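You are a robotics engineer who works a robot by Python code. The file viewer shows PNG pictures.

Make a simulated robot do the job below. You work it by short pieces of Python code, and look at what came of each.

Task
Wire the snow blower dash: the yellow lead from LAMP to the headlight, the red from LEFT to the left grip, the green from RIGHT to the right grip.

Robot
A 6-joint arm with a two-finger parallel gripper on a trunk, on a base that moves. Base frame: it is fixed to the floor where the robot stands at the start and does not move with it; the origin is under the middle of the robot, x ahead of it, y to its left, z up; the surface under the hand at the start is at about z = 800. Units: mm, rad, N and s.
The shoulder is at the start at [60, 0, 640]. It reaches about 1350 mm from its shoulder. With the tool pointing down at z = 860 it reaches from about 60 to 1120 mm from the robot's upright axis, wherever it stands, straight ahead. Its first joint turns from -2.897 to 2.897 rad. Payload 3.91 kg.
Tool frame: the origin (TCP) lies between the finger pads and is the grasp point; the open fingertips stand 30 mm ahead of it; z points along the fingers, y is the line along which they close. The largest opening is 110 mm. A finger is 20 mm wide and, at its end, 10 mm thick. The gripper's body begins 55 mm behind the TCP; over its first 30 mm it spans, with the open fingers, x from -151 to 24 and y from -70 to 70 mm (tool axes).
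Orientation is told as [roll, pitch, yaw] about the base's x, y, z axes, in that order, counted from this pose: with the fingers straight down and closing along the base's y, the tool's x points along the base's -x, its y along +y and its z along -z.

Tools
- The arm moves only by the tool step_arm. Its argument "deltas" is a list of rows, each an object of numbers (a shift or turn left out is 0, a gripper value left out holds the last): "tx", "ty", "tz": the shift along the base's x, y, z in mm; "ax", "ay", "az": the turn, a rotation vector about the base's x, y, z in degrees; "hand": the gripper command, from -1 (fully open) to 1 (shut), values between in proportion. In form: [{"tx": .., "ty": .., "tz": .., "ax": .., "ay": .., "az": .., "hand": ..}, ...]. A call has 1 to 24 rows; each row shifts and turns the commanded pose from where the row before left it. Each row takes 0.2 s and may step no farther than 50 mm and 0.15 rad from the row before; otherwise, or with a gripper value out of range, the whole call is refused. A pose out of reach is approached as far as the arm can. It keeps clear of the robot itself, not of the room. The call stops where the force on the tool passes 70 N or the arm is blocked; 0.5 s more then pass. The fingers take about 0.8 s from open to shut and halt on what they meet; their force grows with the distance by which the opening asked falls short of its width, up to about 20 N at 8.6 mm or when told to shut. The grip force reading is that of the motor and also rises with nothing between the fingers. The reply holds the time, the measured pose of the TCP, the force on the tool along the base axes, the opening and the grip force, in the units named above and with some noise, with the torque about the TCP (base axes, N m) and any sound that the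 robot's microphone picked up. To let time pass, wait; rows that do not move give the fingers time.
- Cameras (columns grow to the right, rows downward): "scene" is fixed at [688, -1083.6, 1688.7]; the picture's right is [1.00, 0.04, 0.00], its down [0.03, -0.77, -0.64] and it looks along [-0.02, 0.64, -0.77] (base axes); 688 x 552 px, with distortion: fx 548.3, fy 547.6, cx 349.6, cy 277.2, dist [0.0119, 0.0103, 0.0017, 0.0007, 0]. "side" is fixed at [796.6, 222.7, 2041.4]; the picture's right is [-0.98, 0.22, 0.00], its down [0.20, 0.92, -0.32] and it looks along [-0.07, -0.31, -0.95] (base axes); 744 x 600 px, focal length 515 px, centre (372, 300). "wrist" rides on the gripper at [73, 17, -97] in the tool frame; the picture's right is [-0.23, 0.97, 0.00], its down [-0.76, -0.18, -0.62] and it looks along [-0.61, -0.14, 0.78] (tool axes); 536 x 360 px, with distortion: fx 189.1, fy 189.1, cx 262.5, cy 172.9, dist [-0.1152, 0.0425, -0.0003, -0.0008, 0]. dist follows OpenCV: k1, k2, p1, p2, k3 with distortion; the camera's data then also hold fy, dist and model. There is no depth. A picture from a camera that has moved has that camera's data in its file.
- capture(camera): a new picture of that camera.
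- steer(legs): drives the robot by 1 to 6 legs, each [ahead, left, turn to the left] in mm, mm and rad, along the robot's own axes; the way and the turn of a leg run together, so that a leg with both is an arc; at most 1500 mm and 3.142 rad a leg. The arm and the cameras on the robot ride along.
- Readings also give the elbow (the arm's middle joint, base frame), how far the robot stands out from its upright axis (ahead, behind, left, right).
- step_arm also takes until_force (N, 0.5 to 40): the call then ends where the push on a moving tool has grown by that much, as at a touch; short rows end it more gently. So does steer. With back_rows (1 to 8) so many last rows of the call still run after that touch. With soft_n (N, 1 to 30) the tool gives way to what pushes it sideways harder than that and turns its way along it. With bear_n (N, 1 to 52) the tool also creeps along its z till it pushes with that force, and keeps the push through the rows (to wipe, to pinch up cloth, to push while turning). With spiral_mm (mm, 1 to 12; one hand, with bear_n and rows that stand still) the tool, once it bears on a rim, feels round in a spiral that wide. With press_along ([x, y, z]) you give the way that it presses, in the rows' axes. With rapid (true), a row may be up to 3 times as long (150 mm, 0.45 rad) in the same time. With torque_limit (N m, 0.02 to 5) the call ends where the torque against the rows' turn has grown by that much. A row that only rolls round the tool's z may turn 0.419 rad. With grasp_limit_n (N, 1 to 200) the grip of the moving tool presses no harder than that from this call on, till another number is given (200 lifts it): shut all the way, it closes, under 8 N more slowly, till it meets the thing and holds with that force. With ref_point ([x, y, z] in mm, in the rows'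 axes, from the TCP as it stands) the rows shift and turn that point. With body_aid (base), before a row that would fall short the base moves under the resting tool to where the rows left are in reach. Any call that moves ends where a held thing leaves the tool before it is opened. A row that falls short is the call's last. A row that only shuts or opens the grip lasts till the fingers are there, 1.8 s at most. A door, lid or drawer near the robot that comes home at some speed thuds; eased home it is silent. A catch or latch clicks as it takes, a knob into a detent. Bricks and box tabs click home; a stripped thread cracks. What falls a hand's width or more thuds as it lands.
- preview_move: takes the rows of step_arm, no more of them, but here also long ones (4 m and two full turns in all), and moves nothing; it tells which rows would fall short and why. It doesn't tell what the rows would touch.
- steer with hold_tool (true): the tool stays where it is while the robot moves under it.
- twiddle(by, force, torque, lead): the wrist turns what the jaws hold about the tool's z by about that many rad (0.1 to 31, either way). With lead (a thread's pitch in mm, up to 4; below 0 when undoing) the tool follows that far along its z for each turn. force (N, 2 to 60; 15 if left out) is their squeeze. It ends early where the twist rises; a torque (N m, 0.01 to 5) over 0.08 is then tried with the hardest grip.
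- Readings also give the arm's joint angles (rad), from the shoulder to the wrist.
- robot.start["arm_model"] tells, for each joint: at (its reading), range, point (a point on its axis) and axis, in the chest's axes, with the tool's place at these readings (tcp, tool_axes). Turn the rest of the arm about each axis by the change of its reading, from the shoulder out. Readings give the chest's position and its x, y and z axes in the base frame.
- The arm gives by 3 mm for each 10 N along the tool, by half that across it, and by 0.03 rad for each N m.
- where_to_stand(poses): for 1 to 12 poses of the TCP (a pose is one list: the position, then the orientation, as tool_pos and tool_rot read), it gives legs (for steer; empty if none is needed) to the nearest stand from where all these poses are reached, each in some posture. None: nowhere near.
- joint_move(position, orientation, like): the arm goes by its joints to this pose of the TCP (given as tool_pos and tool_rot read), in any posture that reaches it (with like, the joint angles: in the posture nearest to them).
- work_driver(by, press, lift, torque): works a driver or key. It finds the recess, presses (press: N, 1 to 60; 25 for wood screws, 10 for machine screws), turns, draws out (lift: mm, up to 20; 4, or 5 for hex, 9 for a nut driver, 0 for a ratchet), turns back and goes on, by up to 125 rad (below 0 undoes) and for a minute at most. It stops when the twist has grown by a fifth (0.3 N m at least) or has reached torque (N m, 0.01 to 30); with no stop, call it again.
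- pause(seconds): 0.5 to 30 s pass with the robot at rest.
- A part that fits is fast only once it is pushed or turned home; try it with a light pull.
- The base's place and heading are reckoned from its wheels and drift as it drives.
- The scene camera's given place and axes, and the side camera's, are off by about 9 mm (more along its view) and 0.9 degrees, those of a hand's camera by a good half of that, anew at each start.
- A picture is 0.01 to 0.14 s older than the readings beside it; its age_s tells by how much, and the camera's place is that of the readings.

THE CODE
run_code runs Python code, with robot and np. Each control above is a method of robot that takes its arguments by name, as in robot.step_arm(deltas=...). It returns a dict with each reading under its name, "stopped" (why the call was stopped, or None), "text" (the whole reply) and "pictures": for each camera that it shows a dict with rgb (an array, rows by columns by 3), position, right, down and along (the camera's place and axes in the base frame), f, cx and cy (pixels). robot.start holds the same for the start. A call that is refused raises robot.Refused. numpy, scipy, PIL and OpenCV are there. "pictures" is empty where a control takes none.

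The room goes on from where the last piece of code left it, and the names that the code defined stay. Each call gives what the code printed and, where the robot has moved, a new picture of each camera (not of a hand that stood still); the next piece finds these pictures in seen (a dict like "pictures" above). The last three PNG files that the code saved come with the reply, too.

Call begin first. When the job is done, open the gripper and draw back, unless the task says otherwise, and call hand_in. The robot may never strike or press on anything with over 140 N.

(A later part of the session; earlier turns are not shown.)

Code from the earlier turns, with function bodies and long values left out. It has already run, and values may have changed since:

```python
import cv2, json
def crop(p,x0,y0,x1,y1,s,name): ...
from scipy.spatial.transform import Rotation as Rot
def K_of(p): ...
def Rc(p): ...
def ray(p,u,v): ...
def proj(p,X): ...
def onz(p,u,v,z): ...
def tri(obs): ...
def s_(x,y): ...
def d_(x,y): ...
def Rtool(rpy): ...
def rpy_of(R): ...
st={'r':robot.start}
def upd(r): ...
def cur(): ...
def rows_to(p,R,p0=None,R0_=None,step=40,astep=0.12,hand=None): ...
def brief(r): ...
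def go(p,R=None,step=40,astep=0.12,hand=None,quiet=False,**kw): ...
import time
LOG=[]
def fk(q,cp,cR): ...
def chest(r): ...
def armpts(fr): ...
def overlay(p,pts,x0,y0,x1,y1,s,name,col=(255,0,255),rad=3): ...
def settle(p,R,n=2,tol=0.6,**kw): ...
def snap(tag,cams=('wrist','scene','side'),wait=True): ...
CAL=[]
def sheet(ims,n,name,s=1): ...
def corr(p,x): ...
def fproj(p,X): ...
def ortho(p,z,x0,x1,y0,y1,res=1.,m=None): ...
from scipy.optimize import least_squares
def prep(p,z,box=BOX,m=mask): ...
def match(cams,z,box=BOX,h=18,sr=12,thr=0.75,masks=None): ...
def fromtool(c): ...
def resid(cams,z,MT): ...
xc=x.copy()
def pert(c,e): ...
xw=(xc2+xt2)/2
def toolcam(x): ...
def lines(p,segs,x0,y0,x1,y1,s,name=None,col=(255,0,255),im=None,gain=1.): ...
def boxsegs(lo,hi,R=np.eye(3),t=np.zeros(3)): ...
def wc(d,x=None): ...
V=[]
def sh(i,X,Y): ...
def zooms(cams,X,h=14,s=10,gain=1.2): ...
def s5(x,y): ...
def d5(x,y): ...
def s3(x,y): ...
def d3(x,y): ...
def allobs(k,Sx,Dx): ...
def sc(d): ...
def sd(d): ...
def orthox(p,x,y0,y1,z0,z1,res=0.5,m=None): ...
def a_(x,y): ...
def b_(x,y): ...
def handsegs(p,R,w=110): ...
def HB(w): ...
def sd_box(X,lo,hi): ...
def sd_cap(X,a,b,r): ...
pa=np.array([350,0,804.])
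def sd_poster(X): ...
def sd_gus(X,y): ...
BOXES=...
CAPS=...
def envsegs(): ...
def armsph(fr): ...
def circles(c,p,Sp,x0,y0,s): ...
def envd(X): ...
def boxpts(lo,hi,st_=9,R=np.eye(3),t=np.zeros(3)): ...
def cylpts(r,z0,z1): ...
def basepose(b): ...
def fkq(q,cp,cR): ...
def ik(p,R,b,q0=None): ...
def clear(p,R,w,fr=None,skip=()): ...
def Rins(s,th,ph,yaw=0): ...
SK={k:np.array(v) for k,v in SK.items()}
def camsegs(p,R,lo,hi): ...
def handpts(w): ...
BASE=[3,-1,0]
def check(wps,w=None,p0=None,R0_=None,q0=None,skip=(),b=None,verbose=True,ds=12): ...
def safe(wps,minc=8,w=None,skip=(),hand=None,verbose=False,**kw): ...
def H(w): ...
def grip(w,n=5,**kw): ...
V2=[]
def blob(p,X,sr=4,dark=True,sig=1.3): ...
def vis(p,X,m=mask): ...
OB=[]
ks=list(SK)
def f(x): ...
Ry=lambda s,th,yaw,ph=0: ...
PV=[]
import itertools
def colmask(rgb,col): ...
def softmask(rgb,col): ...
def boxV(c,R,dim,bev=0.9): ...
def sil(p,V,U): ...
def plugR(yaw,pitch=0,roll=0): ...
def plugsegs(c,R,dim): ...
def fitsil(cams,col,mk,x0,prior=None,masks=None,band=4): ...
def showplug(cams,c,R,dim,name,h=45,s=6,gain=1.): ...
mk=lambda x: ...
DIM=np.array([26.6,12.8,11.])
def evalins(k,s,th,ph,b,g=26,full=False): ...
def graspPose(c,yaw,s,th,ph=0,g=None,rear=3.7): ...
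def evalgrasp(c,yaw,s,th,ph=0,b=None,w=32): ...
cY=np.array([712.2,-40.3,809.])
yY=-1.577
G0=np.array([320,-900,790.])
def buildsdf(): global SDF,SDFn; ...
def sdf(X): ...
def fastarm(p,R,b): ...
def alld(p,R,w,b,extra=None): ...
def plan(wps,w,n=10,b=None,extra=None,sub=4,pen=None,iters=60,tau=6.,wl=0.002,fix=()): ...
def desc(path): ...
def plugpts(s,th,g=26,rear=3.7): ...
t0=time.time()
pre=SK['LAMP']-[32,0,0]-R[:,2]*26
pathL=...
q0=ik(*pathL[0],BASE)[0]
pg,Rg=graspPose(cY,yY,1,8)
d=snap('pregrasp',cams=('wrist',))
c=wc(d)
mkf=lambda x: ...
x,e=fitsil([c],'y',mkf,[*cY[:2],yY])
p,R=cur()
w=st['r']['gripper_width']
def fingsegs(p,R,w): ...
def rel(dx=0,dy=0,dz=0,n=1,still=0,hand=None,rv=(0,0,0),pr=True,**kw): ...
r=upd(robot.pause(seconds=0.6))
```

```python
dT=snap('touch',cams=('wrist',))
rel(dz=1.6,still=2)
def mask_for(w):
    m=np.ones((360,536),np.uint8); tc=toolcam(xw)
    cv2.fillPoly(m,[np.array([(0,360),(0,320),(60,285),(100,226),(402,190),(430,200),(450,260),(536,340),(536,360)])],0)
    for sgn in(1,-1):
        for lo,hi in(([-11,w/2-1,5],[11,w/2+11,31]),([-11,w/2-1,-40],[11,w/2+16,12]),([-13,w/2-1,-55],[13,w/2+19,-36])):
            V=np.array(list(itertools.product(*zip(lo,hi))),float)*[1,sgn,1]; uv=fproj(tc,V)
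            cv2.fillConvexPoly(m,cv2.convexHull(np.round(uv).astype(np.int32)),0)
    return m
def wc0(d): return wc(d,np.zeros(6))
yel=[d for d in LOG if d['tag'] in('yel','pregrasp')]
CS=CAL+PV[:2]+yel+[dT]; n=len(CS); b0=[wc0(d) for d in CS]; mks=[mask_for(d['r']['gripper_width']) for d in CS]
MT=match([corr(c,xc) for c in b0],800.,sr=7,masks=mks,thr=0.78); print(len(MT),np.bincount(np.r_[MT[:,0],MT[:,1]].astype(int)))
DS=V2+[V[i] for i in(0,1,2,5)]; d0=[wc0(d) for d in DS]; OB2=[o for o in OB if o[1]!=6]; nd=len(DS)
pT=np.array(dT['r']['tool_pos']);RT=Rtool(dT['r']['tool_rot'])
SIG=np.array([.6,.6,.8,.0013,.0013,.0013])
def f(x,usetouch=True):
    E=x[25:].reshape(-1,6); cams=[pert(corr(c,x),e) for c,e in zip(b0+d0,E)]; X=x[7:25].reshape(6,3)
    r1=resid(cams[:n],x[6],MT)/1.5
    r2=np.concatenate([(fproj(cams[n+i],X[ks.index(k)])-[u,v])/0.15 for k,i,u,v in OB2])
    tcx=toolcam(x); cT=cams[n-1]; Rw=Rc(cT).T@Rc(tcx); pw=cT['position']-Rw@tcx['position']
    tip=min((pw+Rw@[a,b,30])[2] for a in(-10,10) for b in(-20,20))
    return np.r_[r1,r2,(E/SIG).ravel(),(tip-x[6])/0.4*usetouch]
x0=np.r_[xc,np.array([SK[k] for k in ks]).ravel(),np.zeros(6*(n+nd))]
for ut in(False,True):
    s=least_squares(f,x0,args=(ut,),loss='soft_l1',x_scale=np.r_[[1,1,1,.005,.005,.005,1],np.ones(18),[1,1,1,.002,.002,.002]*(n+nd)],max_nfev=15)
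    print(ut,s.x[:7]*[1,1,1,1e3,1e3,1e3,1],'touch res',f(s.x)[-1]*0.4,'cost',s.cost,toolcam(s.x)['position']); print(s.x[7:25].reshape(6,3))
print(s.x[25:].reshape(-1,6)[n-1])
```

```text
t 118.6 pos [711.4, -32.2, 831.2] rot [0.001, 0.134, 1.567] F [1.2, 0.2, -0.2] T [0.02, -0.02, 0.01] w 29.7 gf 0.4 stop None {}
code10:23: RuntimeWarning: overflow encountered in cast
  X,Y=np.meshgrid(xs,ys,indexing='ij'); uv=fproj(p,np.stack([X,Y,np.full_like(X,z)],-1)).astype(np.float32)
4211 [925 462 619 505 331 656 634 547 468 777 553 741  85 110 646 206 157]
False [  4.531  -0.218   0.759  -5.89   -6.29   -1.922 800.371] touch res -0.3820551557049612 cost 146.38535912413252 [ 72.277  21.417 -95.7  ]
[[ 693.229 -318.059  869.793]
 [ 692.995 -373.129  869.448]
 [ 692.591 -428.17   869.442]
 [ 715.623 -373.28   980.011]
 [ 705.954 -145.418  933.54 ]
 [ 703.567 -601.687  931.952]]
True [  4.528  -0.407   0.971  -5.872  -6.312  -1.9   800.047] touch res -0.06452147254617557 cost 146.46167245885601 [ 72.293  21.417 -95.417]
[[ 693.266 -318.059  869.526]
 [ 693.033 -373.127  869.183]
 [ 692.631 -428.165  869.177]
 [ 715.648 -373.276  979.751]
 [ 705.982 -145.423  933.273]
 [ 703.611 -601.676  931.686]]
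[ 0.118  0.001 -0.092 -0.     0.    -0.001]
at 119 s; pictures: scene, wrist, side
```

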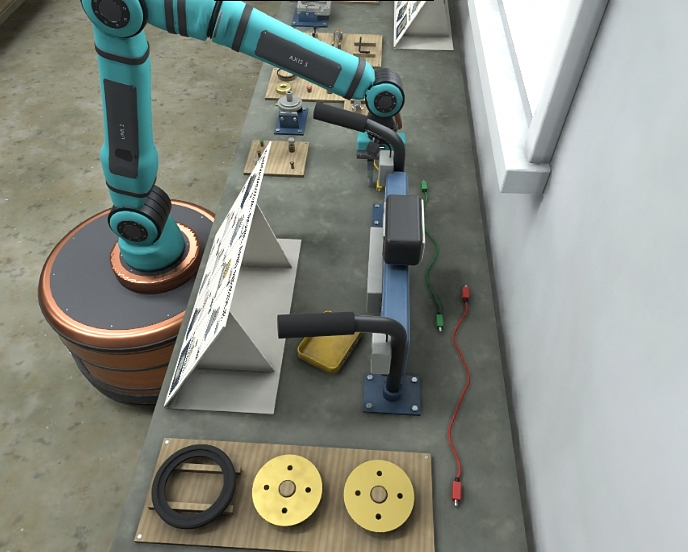

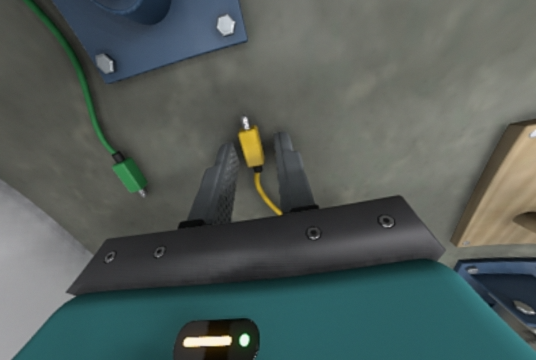

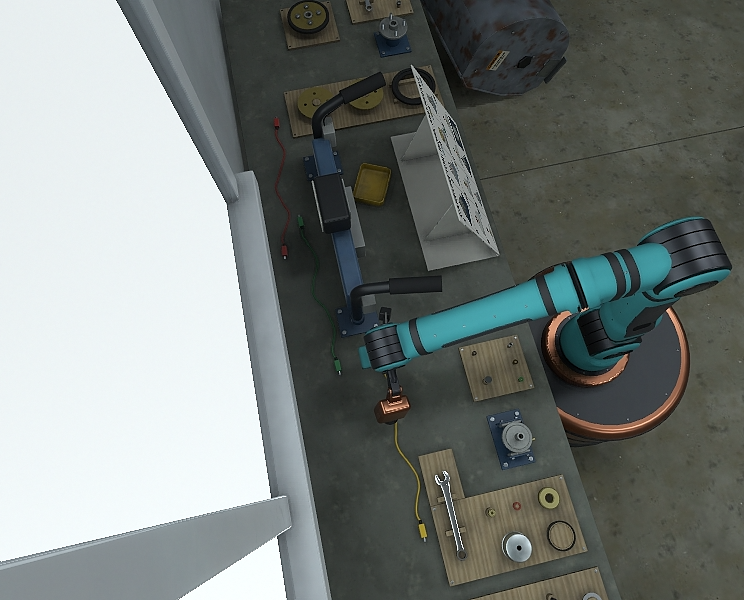

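```python
xw=s.x[:7].copy(); ZT=800.
for k,X in zip(ks,s.x[7:25].reshape(6,3)): SK[k]=X.copy()
Eb=s.x[25:].reshape(-1,6); CB=[pert(corr(c,xw),e) for c,e in zip(b0+d0,Eb)]
OFF=np.array([-1.6,-0.3,0.6]); G0=G0+OFF
for k in BOXES: BOXES[k]=(np.array(BOXES[k][0])+OFF,np.array(BOXES[k][1])+OFF)
for k in CAPS: CAPS[k]=(np.array(CAPS[k][0])+OFF,np.array(CAPS[k][1])+OFF,CAPS[k][2])
pa=pa+OFF; BOXES['table']=([325,-3000,700],[965,3000,ZT])
cams=[CB[12],CB[13],CB[15],CB[16],CB[2],CB[n+2],CB[n+0]]
mk=lambda x:(x[:3],plugR(x[3]),x[4:7])
x,e=fitsil(cams,'y',mk,[712,-40,807,-np.pi/2,27,13,13]); print(x,e)
showplug(cams[:6],*mk(x),'a.png',h=35,s=7)
rel(dz=0.7,still=1)
grip(0,n=7)
dG=snap('held',cams=('wrist',))
```

```text
[712.247 -41.088 808.291  -1.579  26.627  12.809  10.643] 0.13643325961846048
t 119.1 pos [710.4, -32.1, 832.6] rot [0.001, 0.134, 1.567] F [0.4, -0.1, 0.8] T [0.0, 0.0, -0.01] w 29.8 gf 0.0 stop None {}
t 121.1 pos [710.3, -32.4, 832.3] rot [0.003, 0.134, 1.567] F [0.9, -0.5, -0.1] T [-0.02, 0.01, -0.01] w 12.0 gf 20.3 stop None {}
at 122 s; pictures: scene, wrist, side, a.png
```

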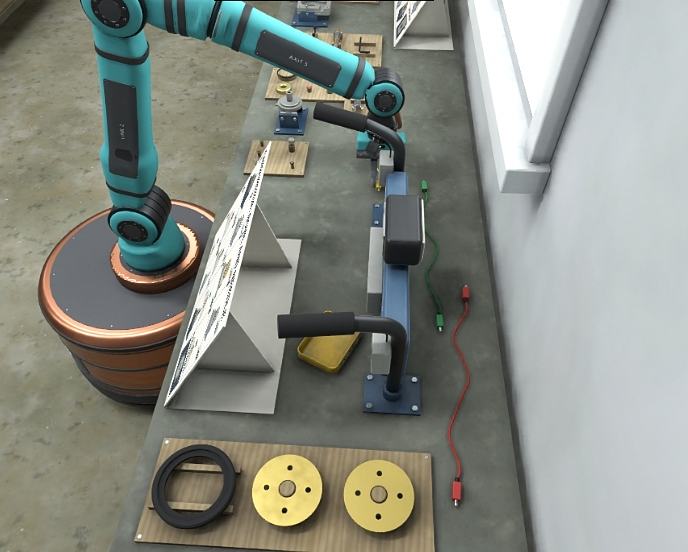

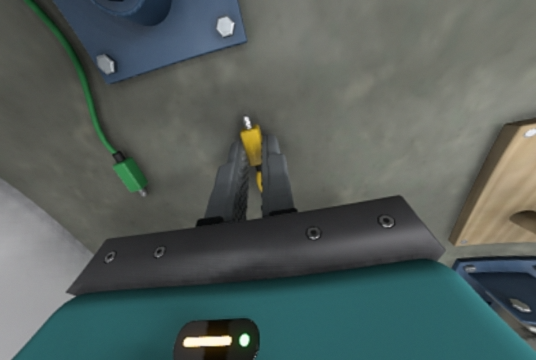

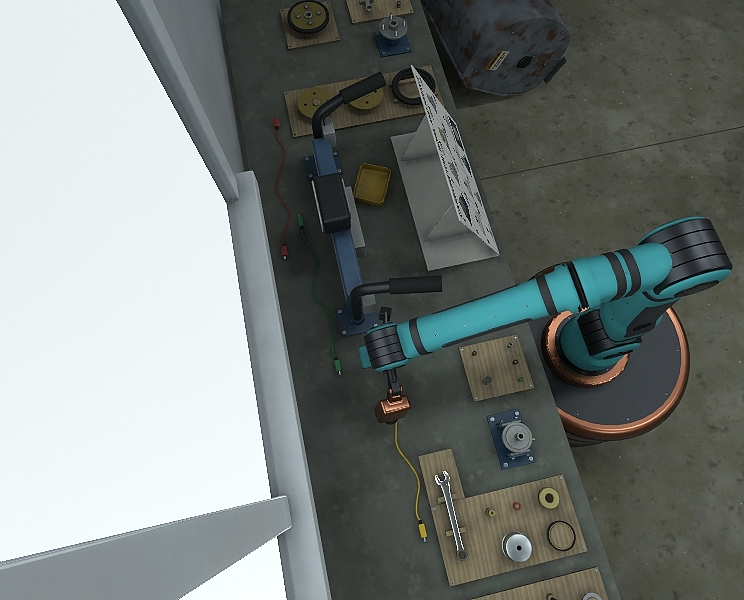

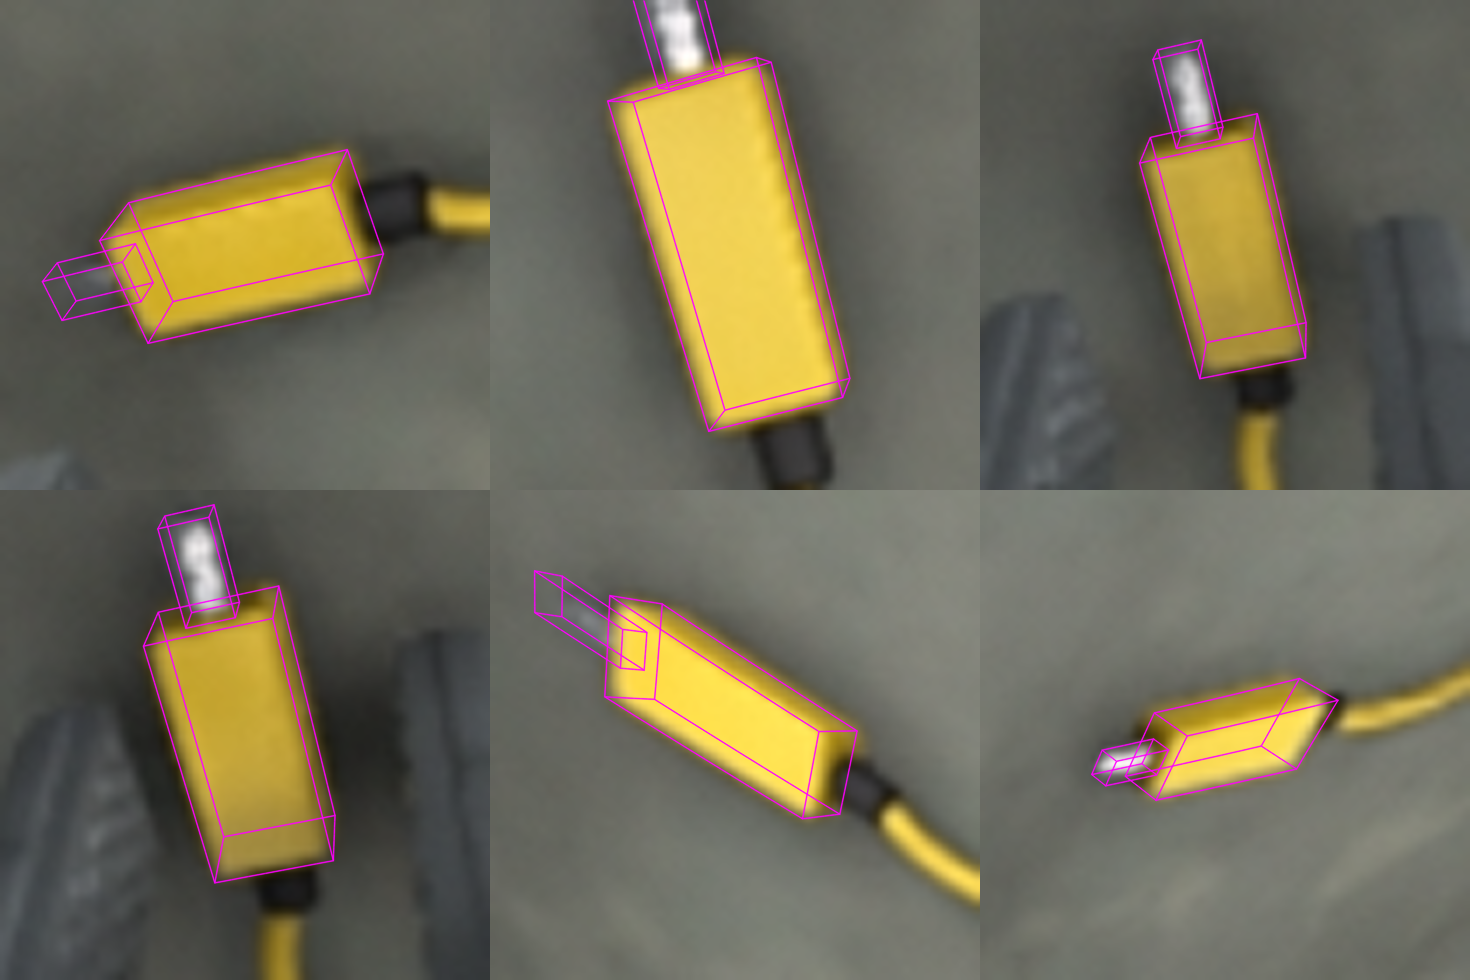

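```python
def zc(i,X,Y,h=35,s=7):
    p=cams[i];u,v=np.round(fproj(p,x[:3])).astype(int); u=int(np.clip(u,h,536-h)); v=int(np.clip(v,h,360-h))
    return (p,u-h+(X-(i%3)*490+.5)/s-.5,v-h+(Y-(i//3)*490+.5)/s-.5)
print('cable entry',tri([zc(0,427,208),zc(4,885,815)]),tri([zc(0,427,208),zc(4,885,815),zc(2,1260,410),zc(3,285,912)]))
print('pin mid',tri([zc(2,1190,92),zc(3,203,568),zc(5,1122,764),zc(4,585,618)]))
DIM=np.array([26.5,13,13.]); 
mkf=lambda x:(np.r_[x[:2],806.5],plugR(x[2]),DIM)
x2,e=fitsil(cams,'y',mkf,[712,-41,-1.57]); print(x2,e)
showplug(cams[:6],*mkf(x2),'a.png',h=35,s=7)
c=wc(dG); x3,e=fitsil([c],'y',mkf,x2,masks=[mask_for(12)]); print(x3,e)
p,R=cur(); a=lines(c,plugsegs(*mkf(x3))+fingsegs(p,R,12.5),210,100,300,200,8);b=lines(c,[],210,100,300,200,8,gain=1.3); sheet([a,b],2,'b.png')
```

```text
cable entry (array([714.469, -20.909, 804.155]), [0.2, 0.2]) (array([713.341, -19.614, 807.943]), [0.6, 0.3, 0.3, 0.1])
pin mid (array([711.996, -59.823, 808.321]), [0.3, 0.7, 0.8, 0.3])
[712.518 -41.026  -1.581] 0.16654779102300493
[709.443 -40.169  -1.537] 0.19850793565779334
at 122 s; pictures: a.png, b.png
```

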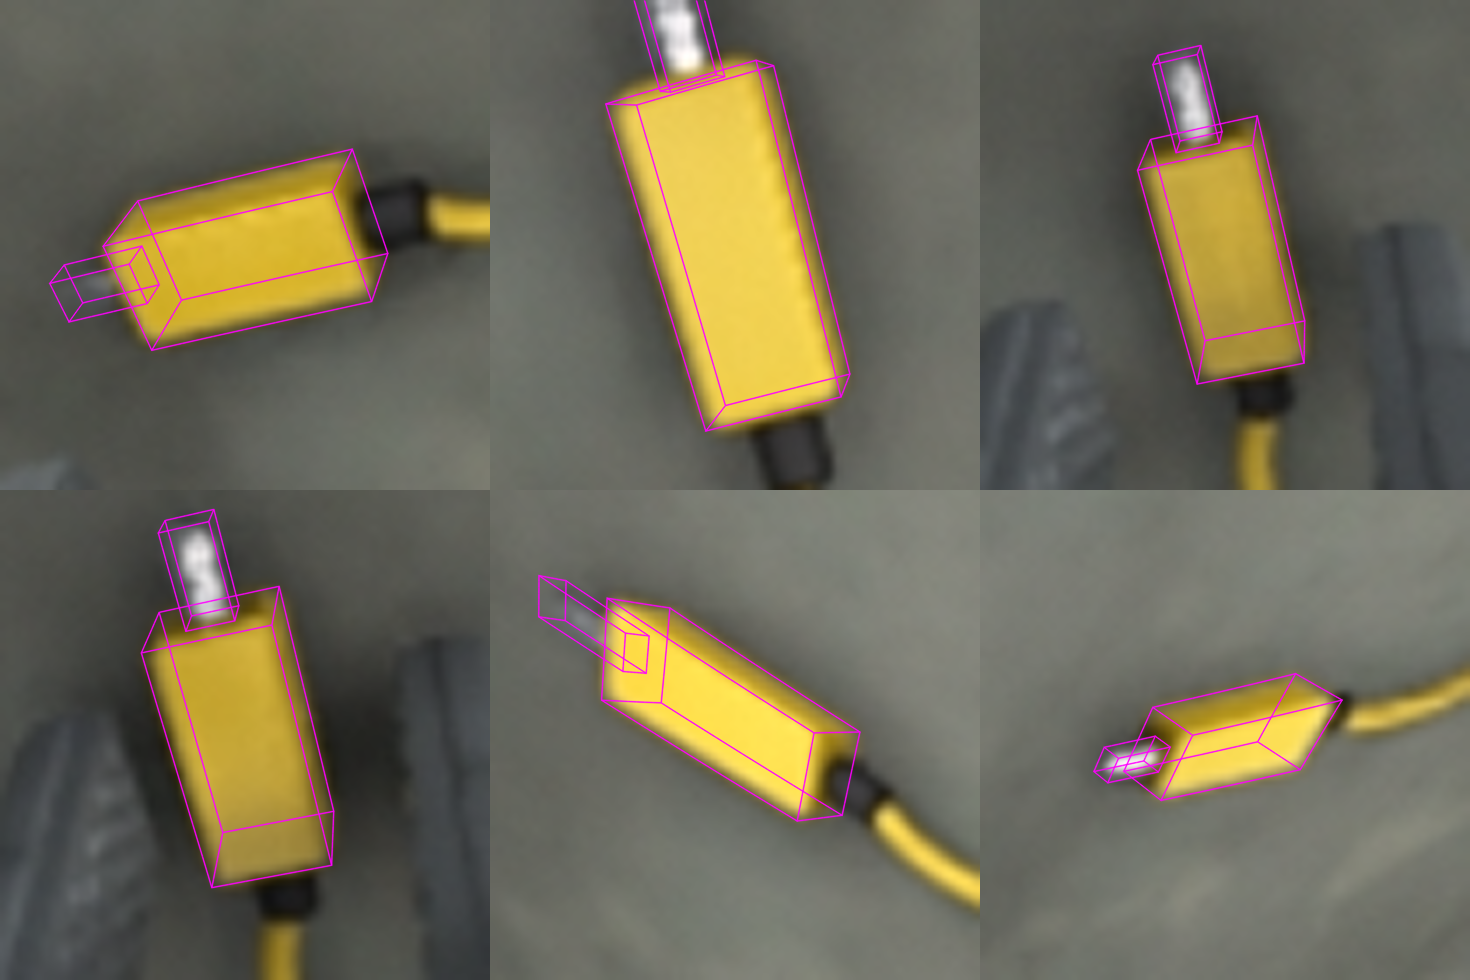

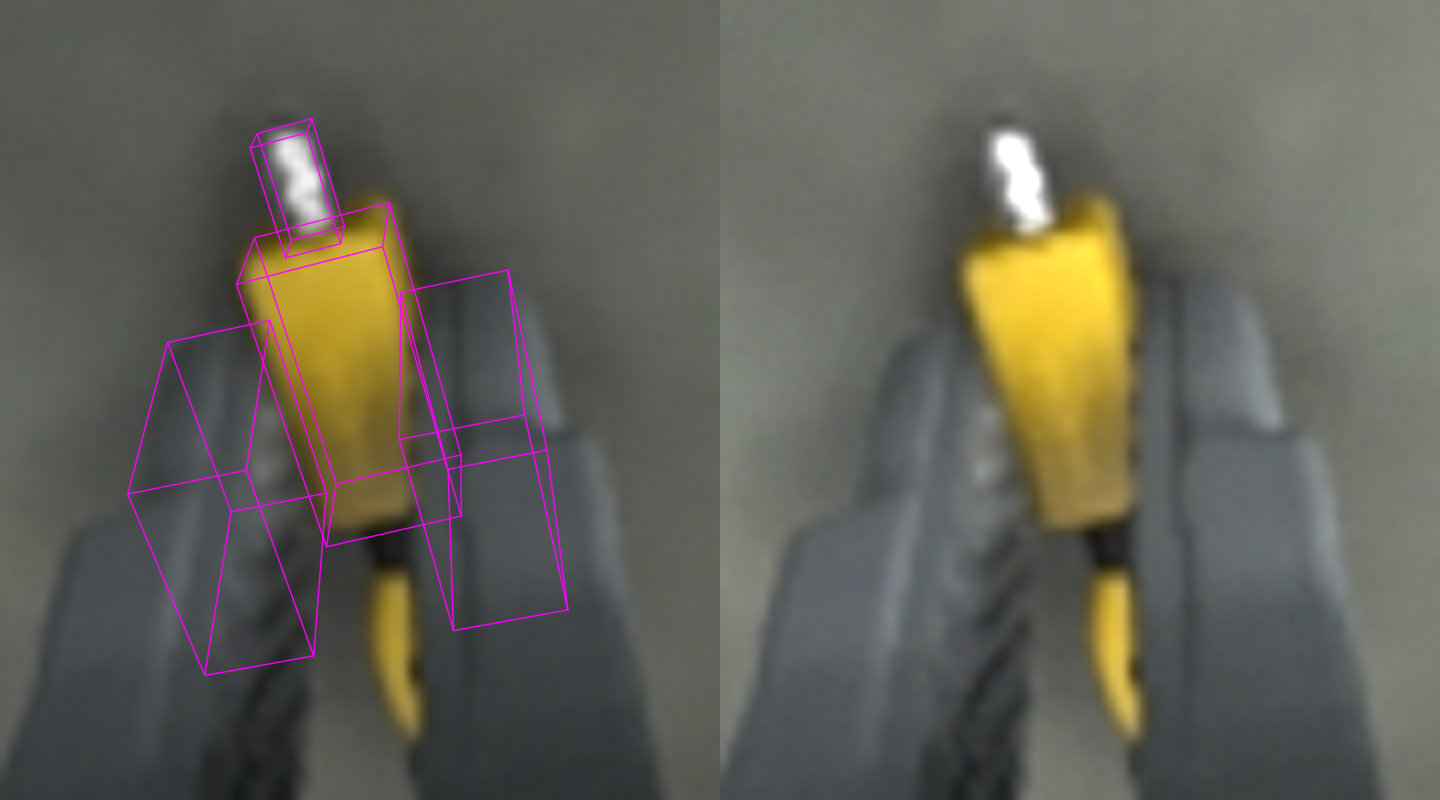

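```python
DIM=np.array([26.5,13,13.]); ZP=806.5
def inhand_from(cw,yaw):
    p,R=cur(); c=R.T@(np.array(cw)-p); a=R.T@np.array([np.cos(yaw),np.sin(yaw),0]); c[1]=0;a[1]=0;a/=np.linalg.norm(a); return c,a
HC,HA=inhand_from([710.3,-41.0,ZP],-1.574); print(HC,HA,np.degrees(np.arcsin(HA[2])))
def handplug(c=None,a=None):
    c=HC if c is None else c; a=HA if a is None else a
    y=np.array([0,1.,0]); return c,np.array([a,y,np.cross(a,y)]).T,DIM
def tcam(d):
    q=toolcam(xw); q['rgb']=d['wrist']['rgb']; return q
def showheld(ds,name='a.png',box=(210,100,300,200),gain=1.2):
    sheet([lines(tcam(d),plugsegs(*handplug()),*box,7,gain=gain) for d in ds]+[lines(tcam(d),[],*box,7,gain=gain) for d in ds],len(ds),name)
p,R=cur()
safe([(p+[0,15,25],R),(p+[-10,90,150],R)],minc=5,skip=[('finger','table')],step=25)
d1=snap('lift'); showheld([dG,d1]); crop(d1['scene'],300,0,480,220,4,'b.png')
```

```text
[ 5.076  0.    26.717] [0.991 0.    0.134] 7.677499361186139
min clearance (12.5, 'cam', 'gboxL', np.float64(0.33))
t 124.2 pos [699.9, 58.7, 982.5] rot [0.001, 0.136, 1.567] F [0.9, -0.4, -0.5] T [-0.01, -0.01, 0.03] w 12.0 gf 19.7 stop None {}
at 125 s; pictures: scene, wrist, side, a.png, b.png
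```

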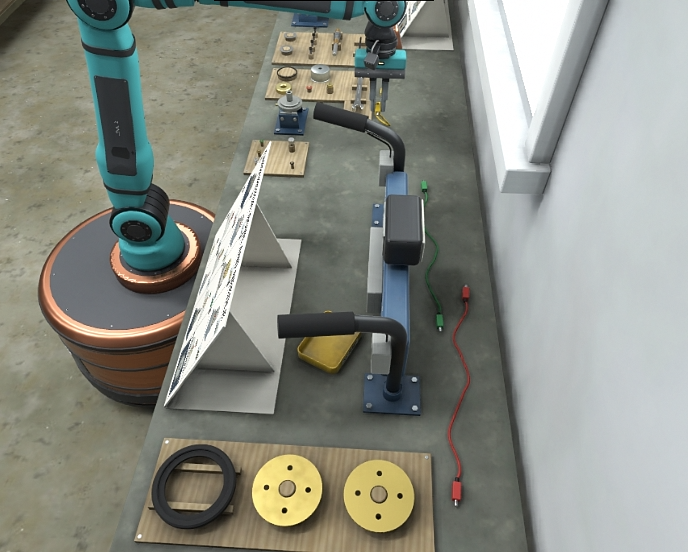

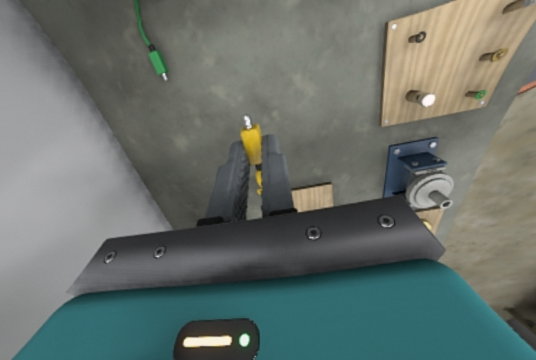

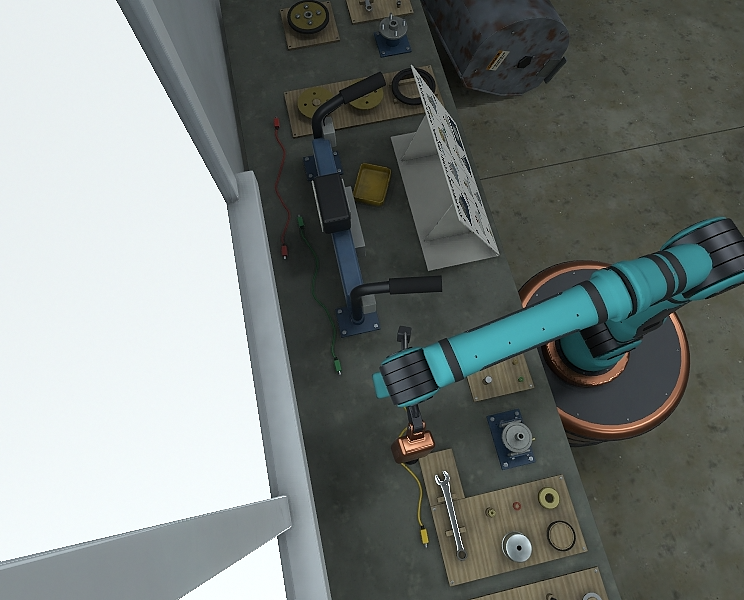

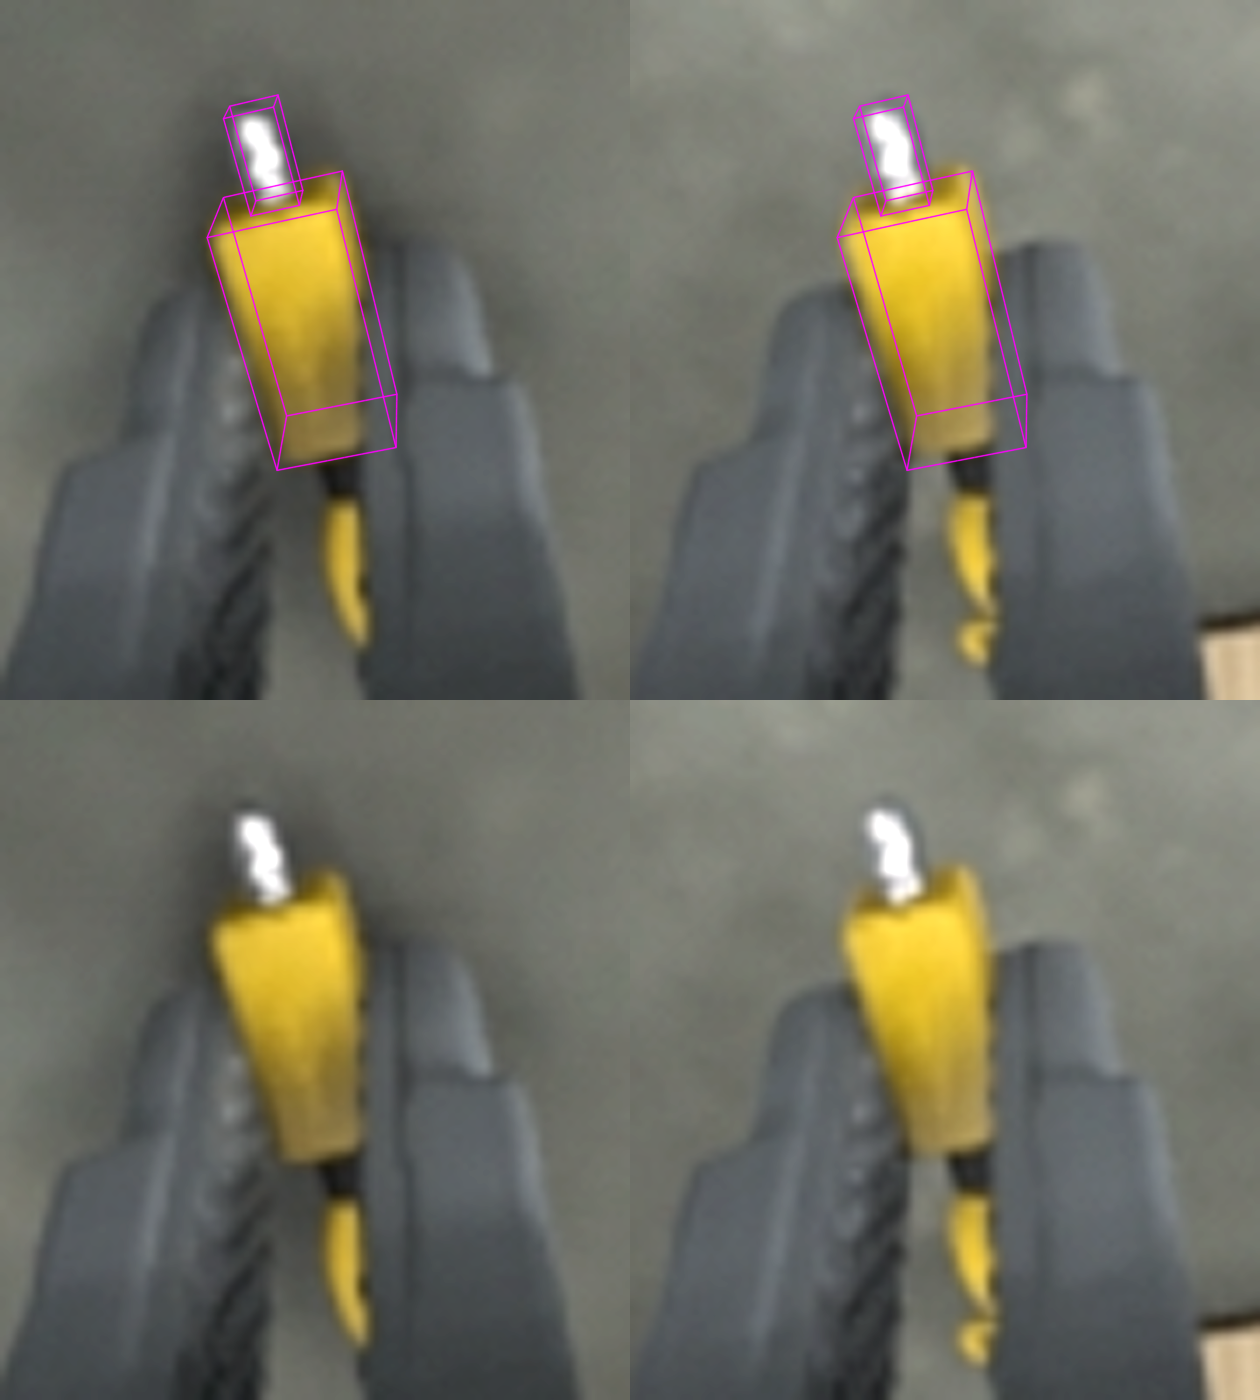

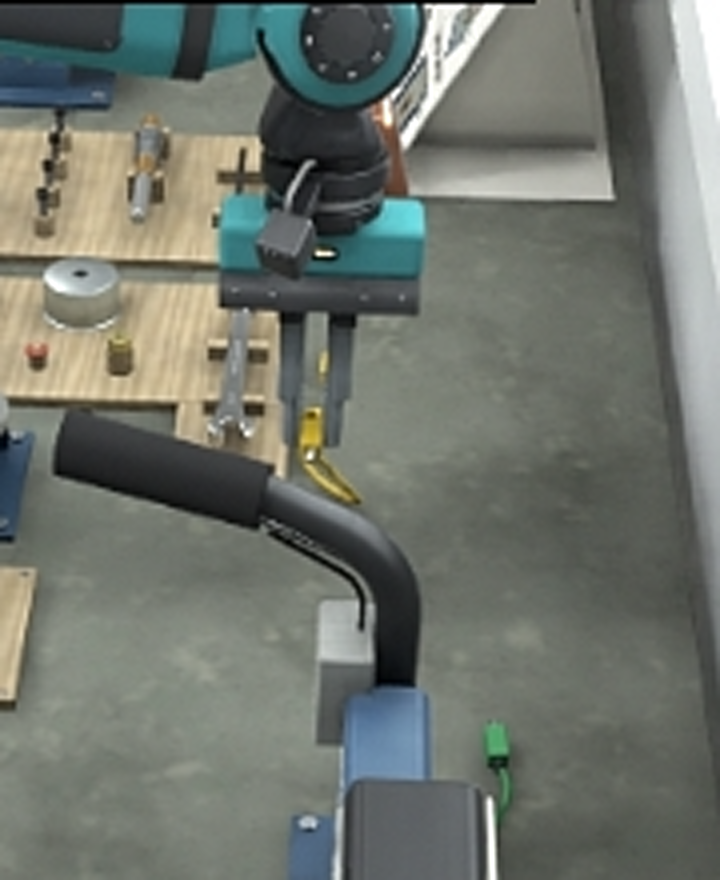

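```python
p,R=cur()
safe([([735,150,1100],R),([740,230,1220],R),([740,250,1300],R)],step=25)
upd(robot.pause(seconds=2))
safe([([730,80,1300],R),([640,0,1300],R)],step=15)
upd(robot.pause(seconds=2))
d1=snap('hang'); crop(d1['scene'],240,0,480,240,4,'b.png'); crop(d1['side'],300,220,540,460,4,'a.png')
```

```text
leg 0 [ 735.  150. 1100.] (101.1, 'body', 'sill', np.float64(1.0)) q [-0.26  0.19  0.    1.3  -0.13  1.69 -1.32]
leg 1 [ 740.  230. 1220.] (101.4, 'body', 'sill', np.float64(0.08)) q [-0.36  0.32  0.    0.89 -0.14  1.98 -1.26]
leg 2 [ 740.  250. 1300.] (-999, 'ik', '[-0.37  0.34  0.    0.84 -0.14  2.01 -1.26]', np.float64(0.14)) q [-0.39  0.5   0.    0.43 -0.16  2.26 -1.28]
Traceback (most recent call last):
  File "code42", line 3, in <module>
    safe([([735,150,1100],R),([740,230,1220],R),([740,250,1300],R)],step=25)
    ~~~~^^^^^^^^^^^^^^^^^^^^^^^^^^^^^^^^^^^^^^^^^^^^^^^^^^^^^^^^^^^^^^^^^^^^
  File "code25", line 5, in safe
    check(wps,w=w,skip=skip); raise RuntimeError(f'too tight {c}')
                              ^^^^^^^^^^^^^^^^^^^^^^^^^^^^^^^^^^^^
RuntimeError: too tight (-999, 'ik', '[-0.37  0.34  0.    0.84 -0.14  2.01 -1.26]', np.float64(0.14))
at 125 s; pictures: none, as the robot has not moved
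```

```python
def lean(R,deg,axis='y'): return Rot.from_euler(axis,-deg,degrees=True).as_matrix()@R
p,R=cur(); R=Rins(1,8,0,-np.pi/2)
safe([([735,150,1100],lean(R,10)),([735,230,1220],lean(R,25)),([735,250,1290],lean(R,25))],step=25)
upd(robot.pause(seconds=2))
safe([([720,80,1290],lean(R,25)),([630,0,1290],lean(R,25))],step=15)
upd(robot.pause(seconds=2))
d1=snap('hang'); crop(d1['scene'],240,0,480,240,4,'b.png'); crop(d1['side'],300,220,540,460,4,'a.png')
```

```text
min clearance (111.9, 'body', 'sill', np.float64(1.0))
t 130.4 pos [734.3, 250.7, 1288.1] rot [-0.441, 0.129, 1.509] F [0.3, -0.2, 0.0] T [-0.03, 0.0, -0.02] w 12.0 gf 19.7 stop None {}
min clearance (146.6, 'arm', 'table', np.float64(0.07))
t 139.2 pos [630.6, 1.8, 1291.7] rot [-0.441, 0.129, 1.509] F [-0.2, -0.6, -0.9] T [0.01, 0.0, -0.01] w 12.0 gf 20.1 stop None {}
at 143 s; pictures: scene, wrist, side, b.png, a.png
```

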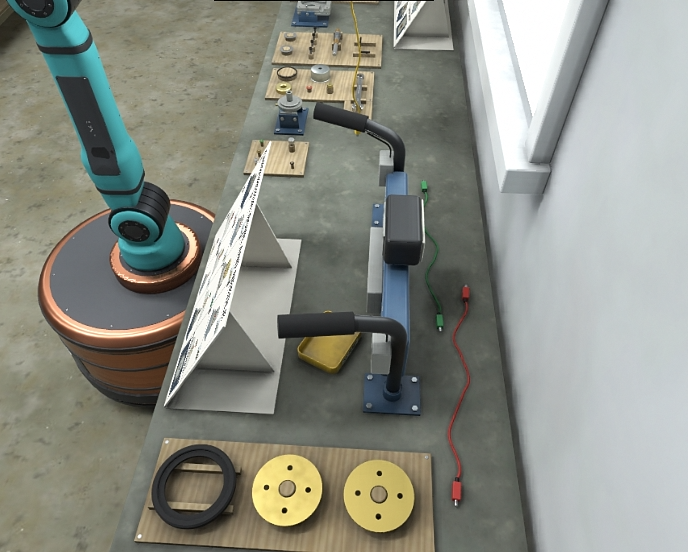

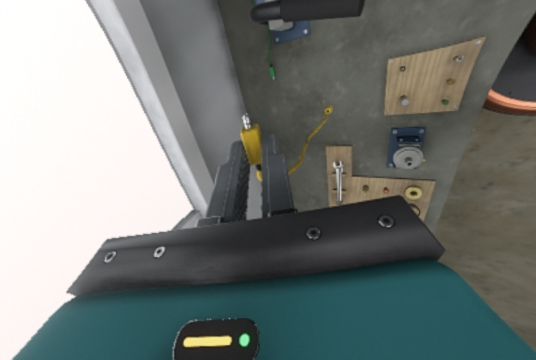

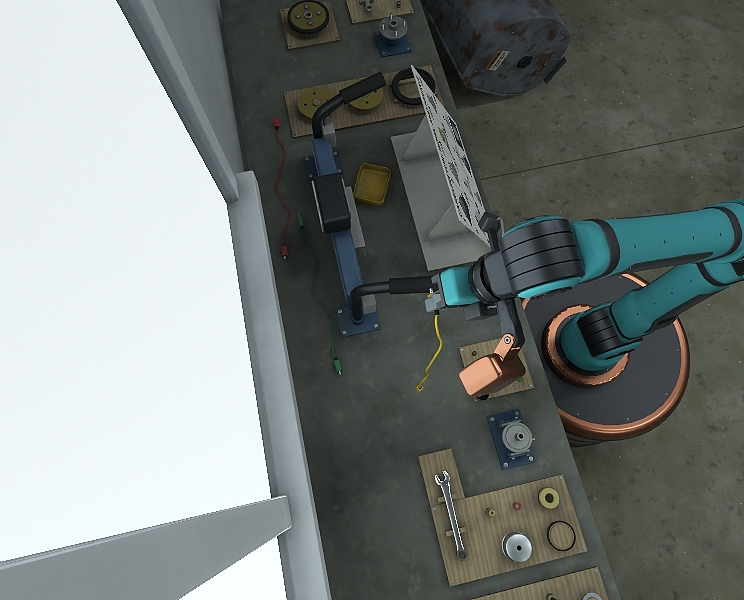

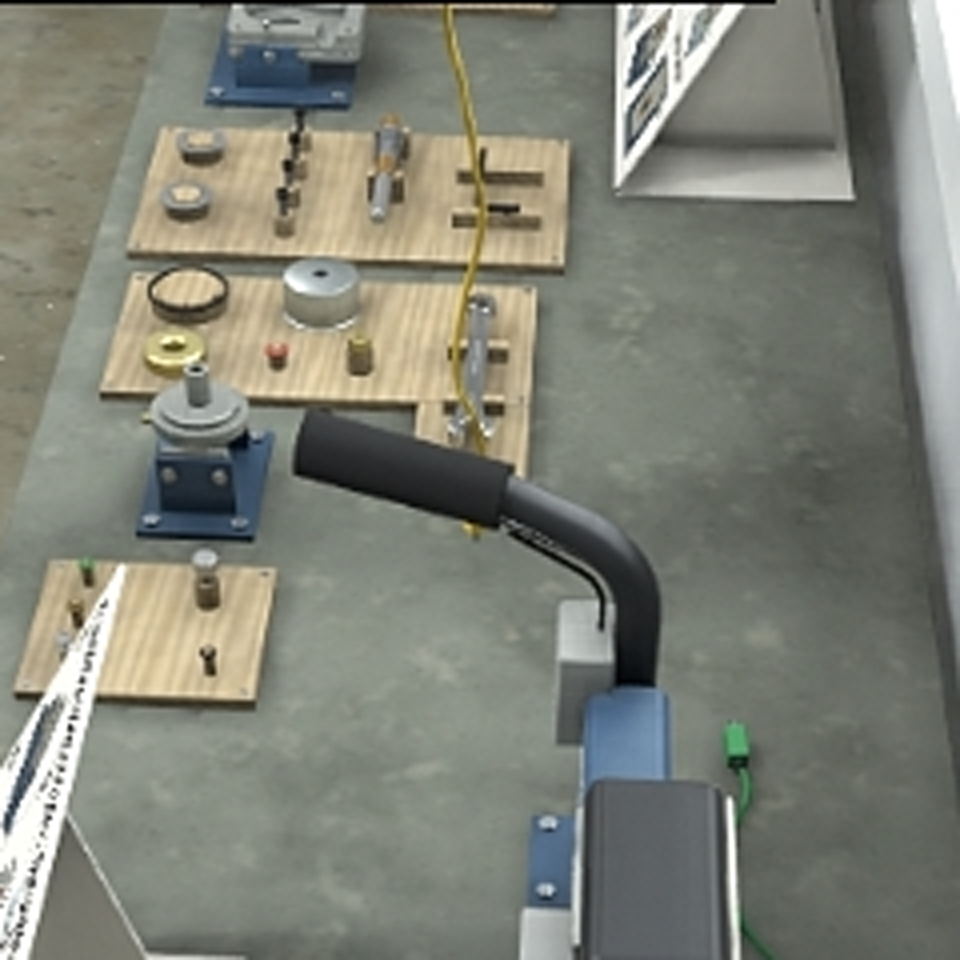

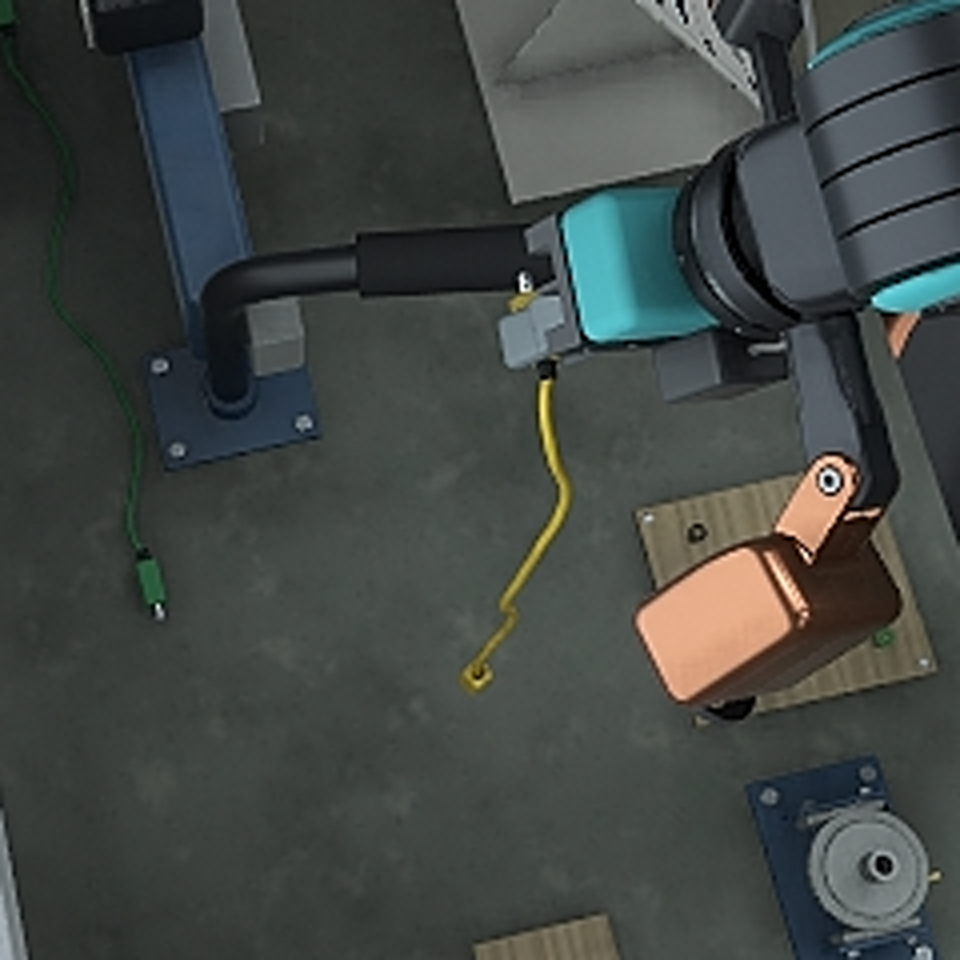

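```python
print(tri([(sd(d1),418.6,389.1),(wc(d1),328.5,110.5),(sc(d1),358,131)]), cur()[0]+cur()[1]@HC)
showheld([dG,d1])
```

```text
(array([654.165,  71.541, 884.33 ]), [2.8, 3.0, 2.1]) [ 641.28    -7.031 1268.392]
at 143 s; pictures: a.png
```

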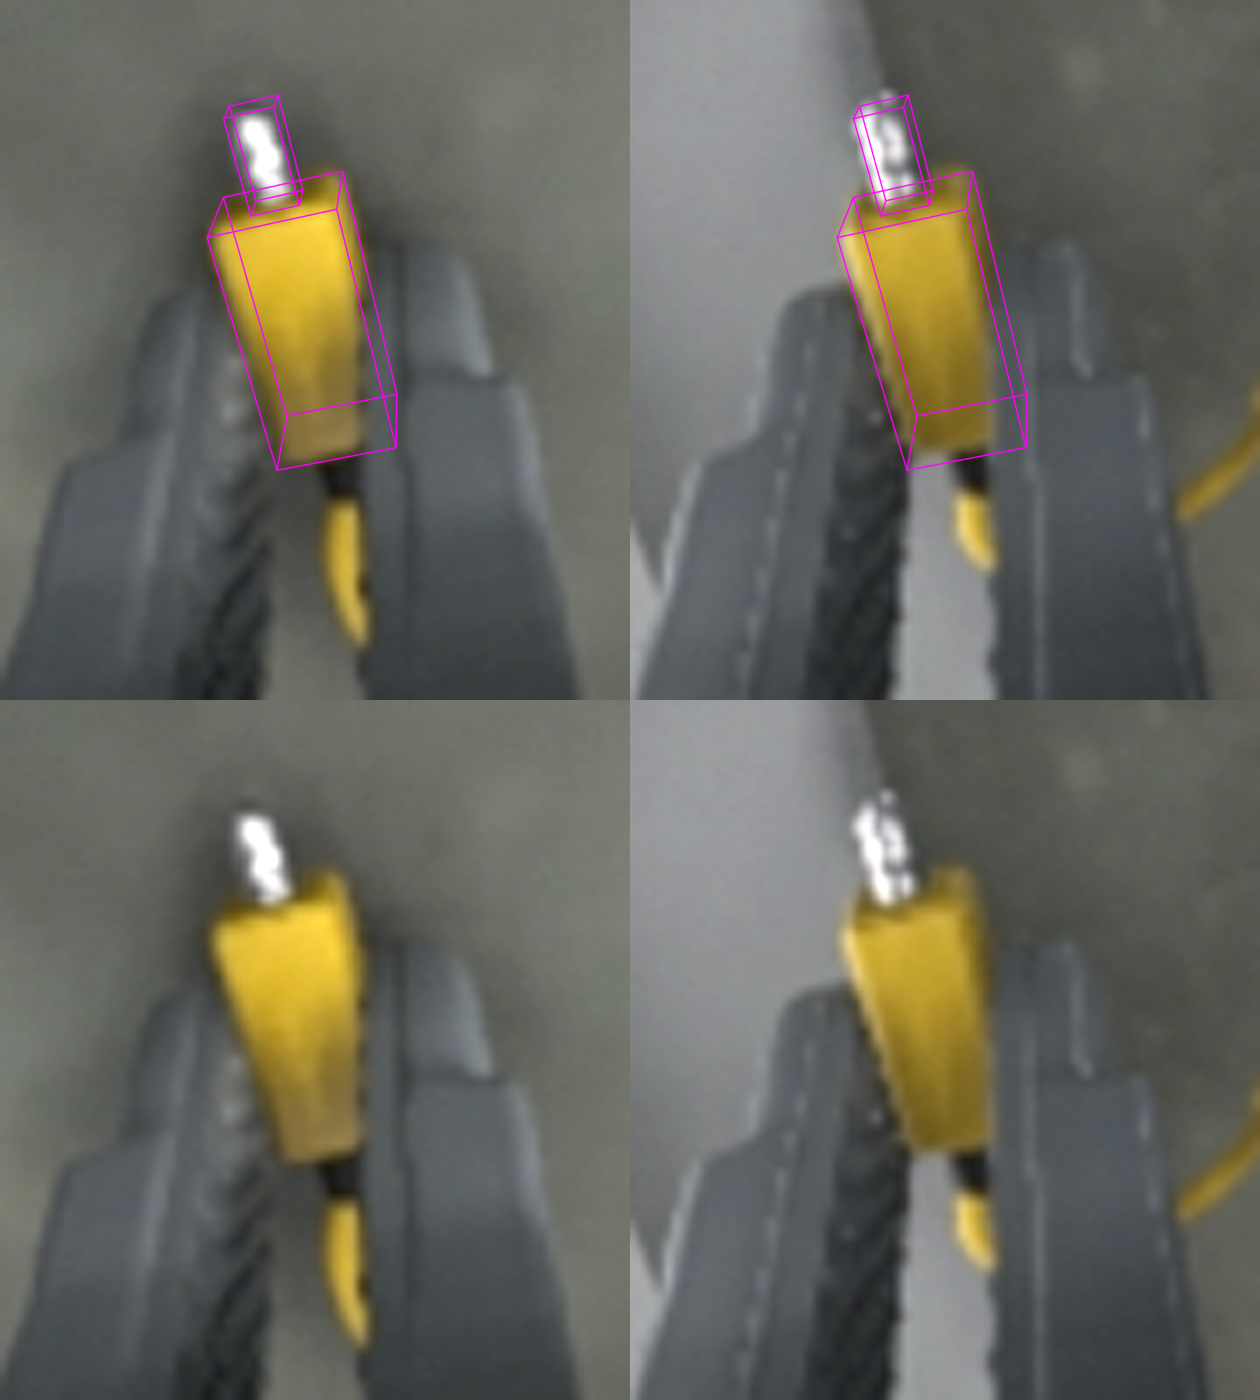

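```python
def RL(yawd,ln=25,s=1,th=8): return lean(Rins(s,th,0,np.radians(yawd)),ln)
safe([([590,40,1280],RL(-90))],step=15)
safe([([585,40,1280],RL(-135)),([580,40,1280],RL(-180)),([570,40,1280],RL(-225)),([560,40,1280],RL(-270))],astep=0.06,verbose=True)
upd(robot.pause(seconds=3))
d1=snap('hang'); crop(d1['scene'],240,0,480,240,4,'b.png'); crop(d1['side'],300,220,540,460,4,'a.png')
```

```text
min clearance (196.3, 'arm', 'table', np.float64(0.2))
t 145.7 pos [588.9, 38.5, 1277.2] rot [-0.439, 0.12, 1.518] F [0.4, 1.3, -1.2] T [-0.01, 0.01, 0.0] w 12.0 gf 19.5 stop None {}
leg 0 [ 585.   40. 1280.] (197.8, 'arm', 'table', np.float64(1.0)) q [-0.13 -0.13  0.    1.34 -0.14  1.61 -0.66]
leg 1 [ 580.   40. 1280.] (197.5, 'arm', 'table', np.float64(0.36)) q [-0.09 -0.13  0.    1.33 -0.03  1.65  0.08]
leg 2 [ 570.   40. 1280.] (197.7, 'arm', 'table', np.float64(0.07)) q [-0.05 -0.16  0.    1.37  0.08  1.6   0.83]
leg 3 [ 560.   40. 1280.] (199.6, 'arm', 'table', np.float64(0.07)) q [-0.03 -0.21  0.    1.43  0.13  1.49  1.59]
min clearance (197.5, 'arm', 'table', np.float64(0.36))
t 160.1 pos [560.2, 39.2, 1281.1] rot [0.44, 0.129, -1.515] F [0.2, -0.8, -0.2] T [-0.03, 0.03, -0.02] w 12.0 gf 19.9 stop None {}
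at 164 s; pictures: scene, wrist, side, b.png, a.png
```

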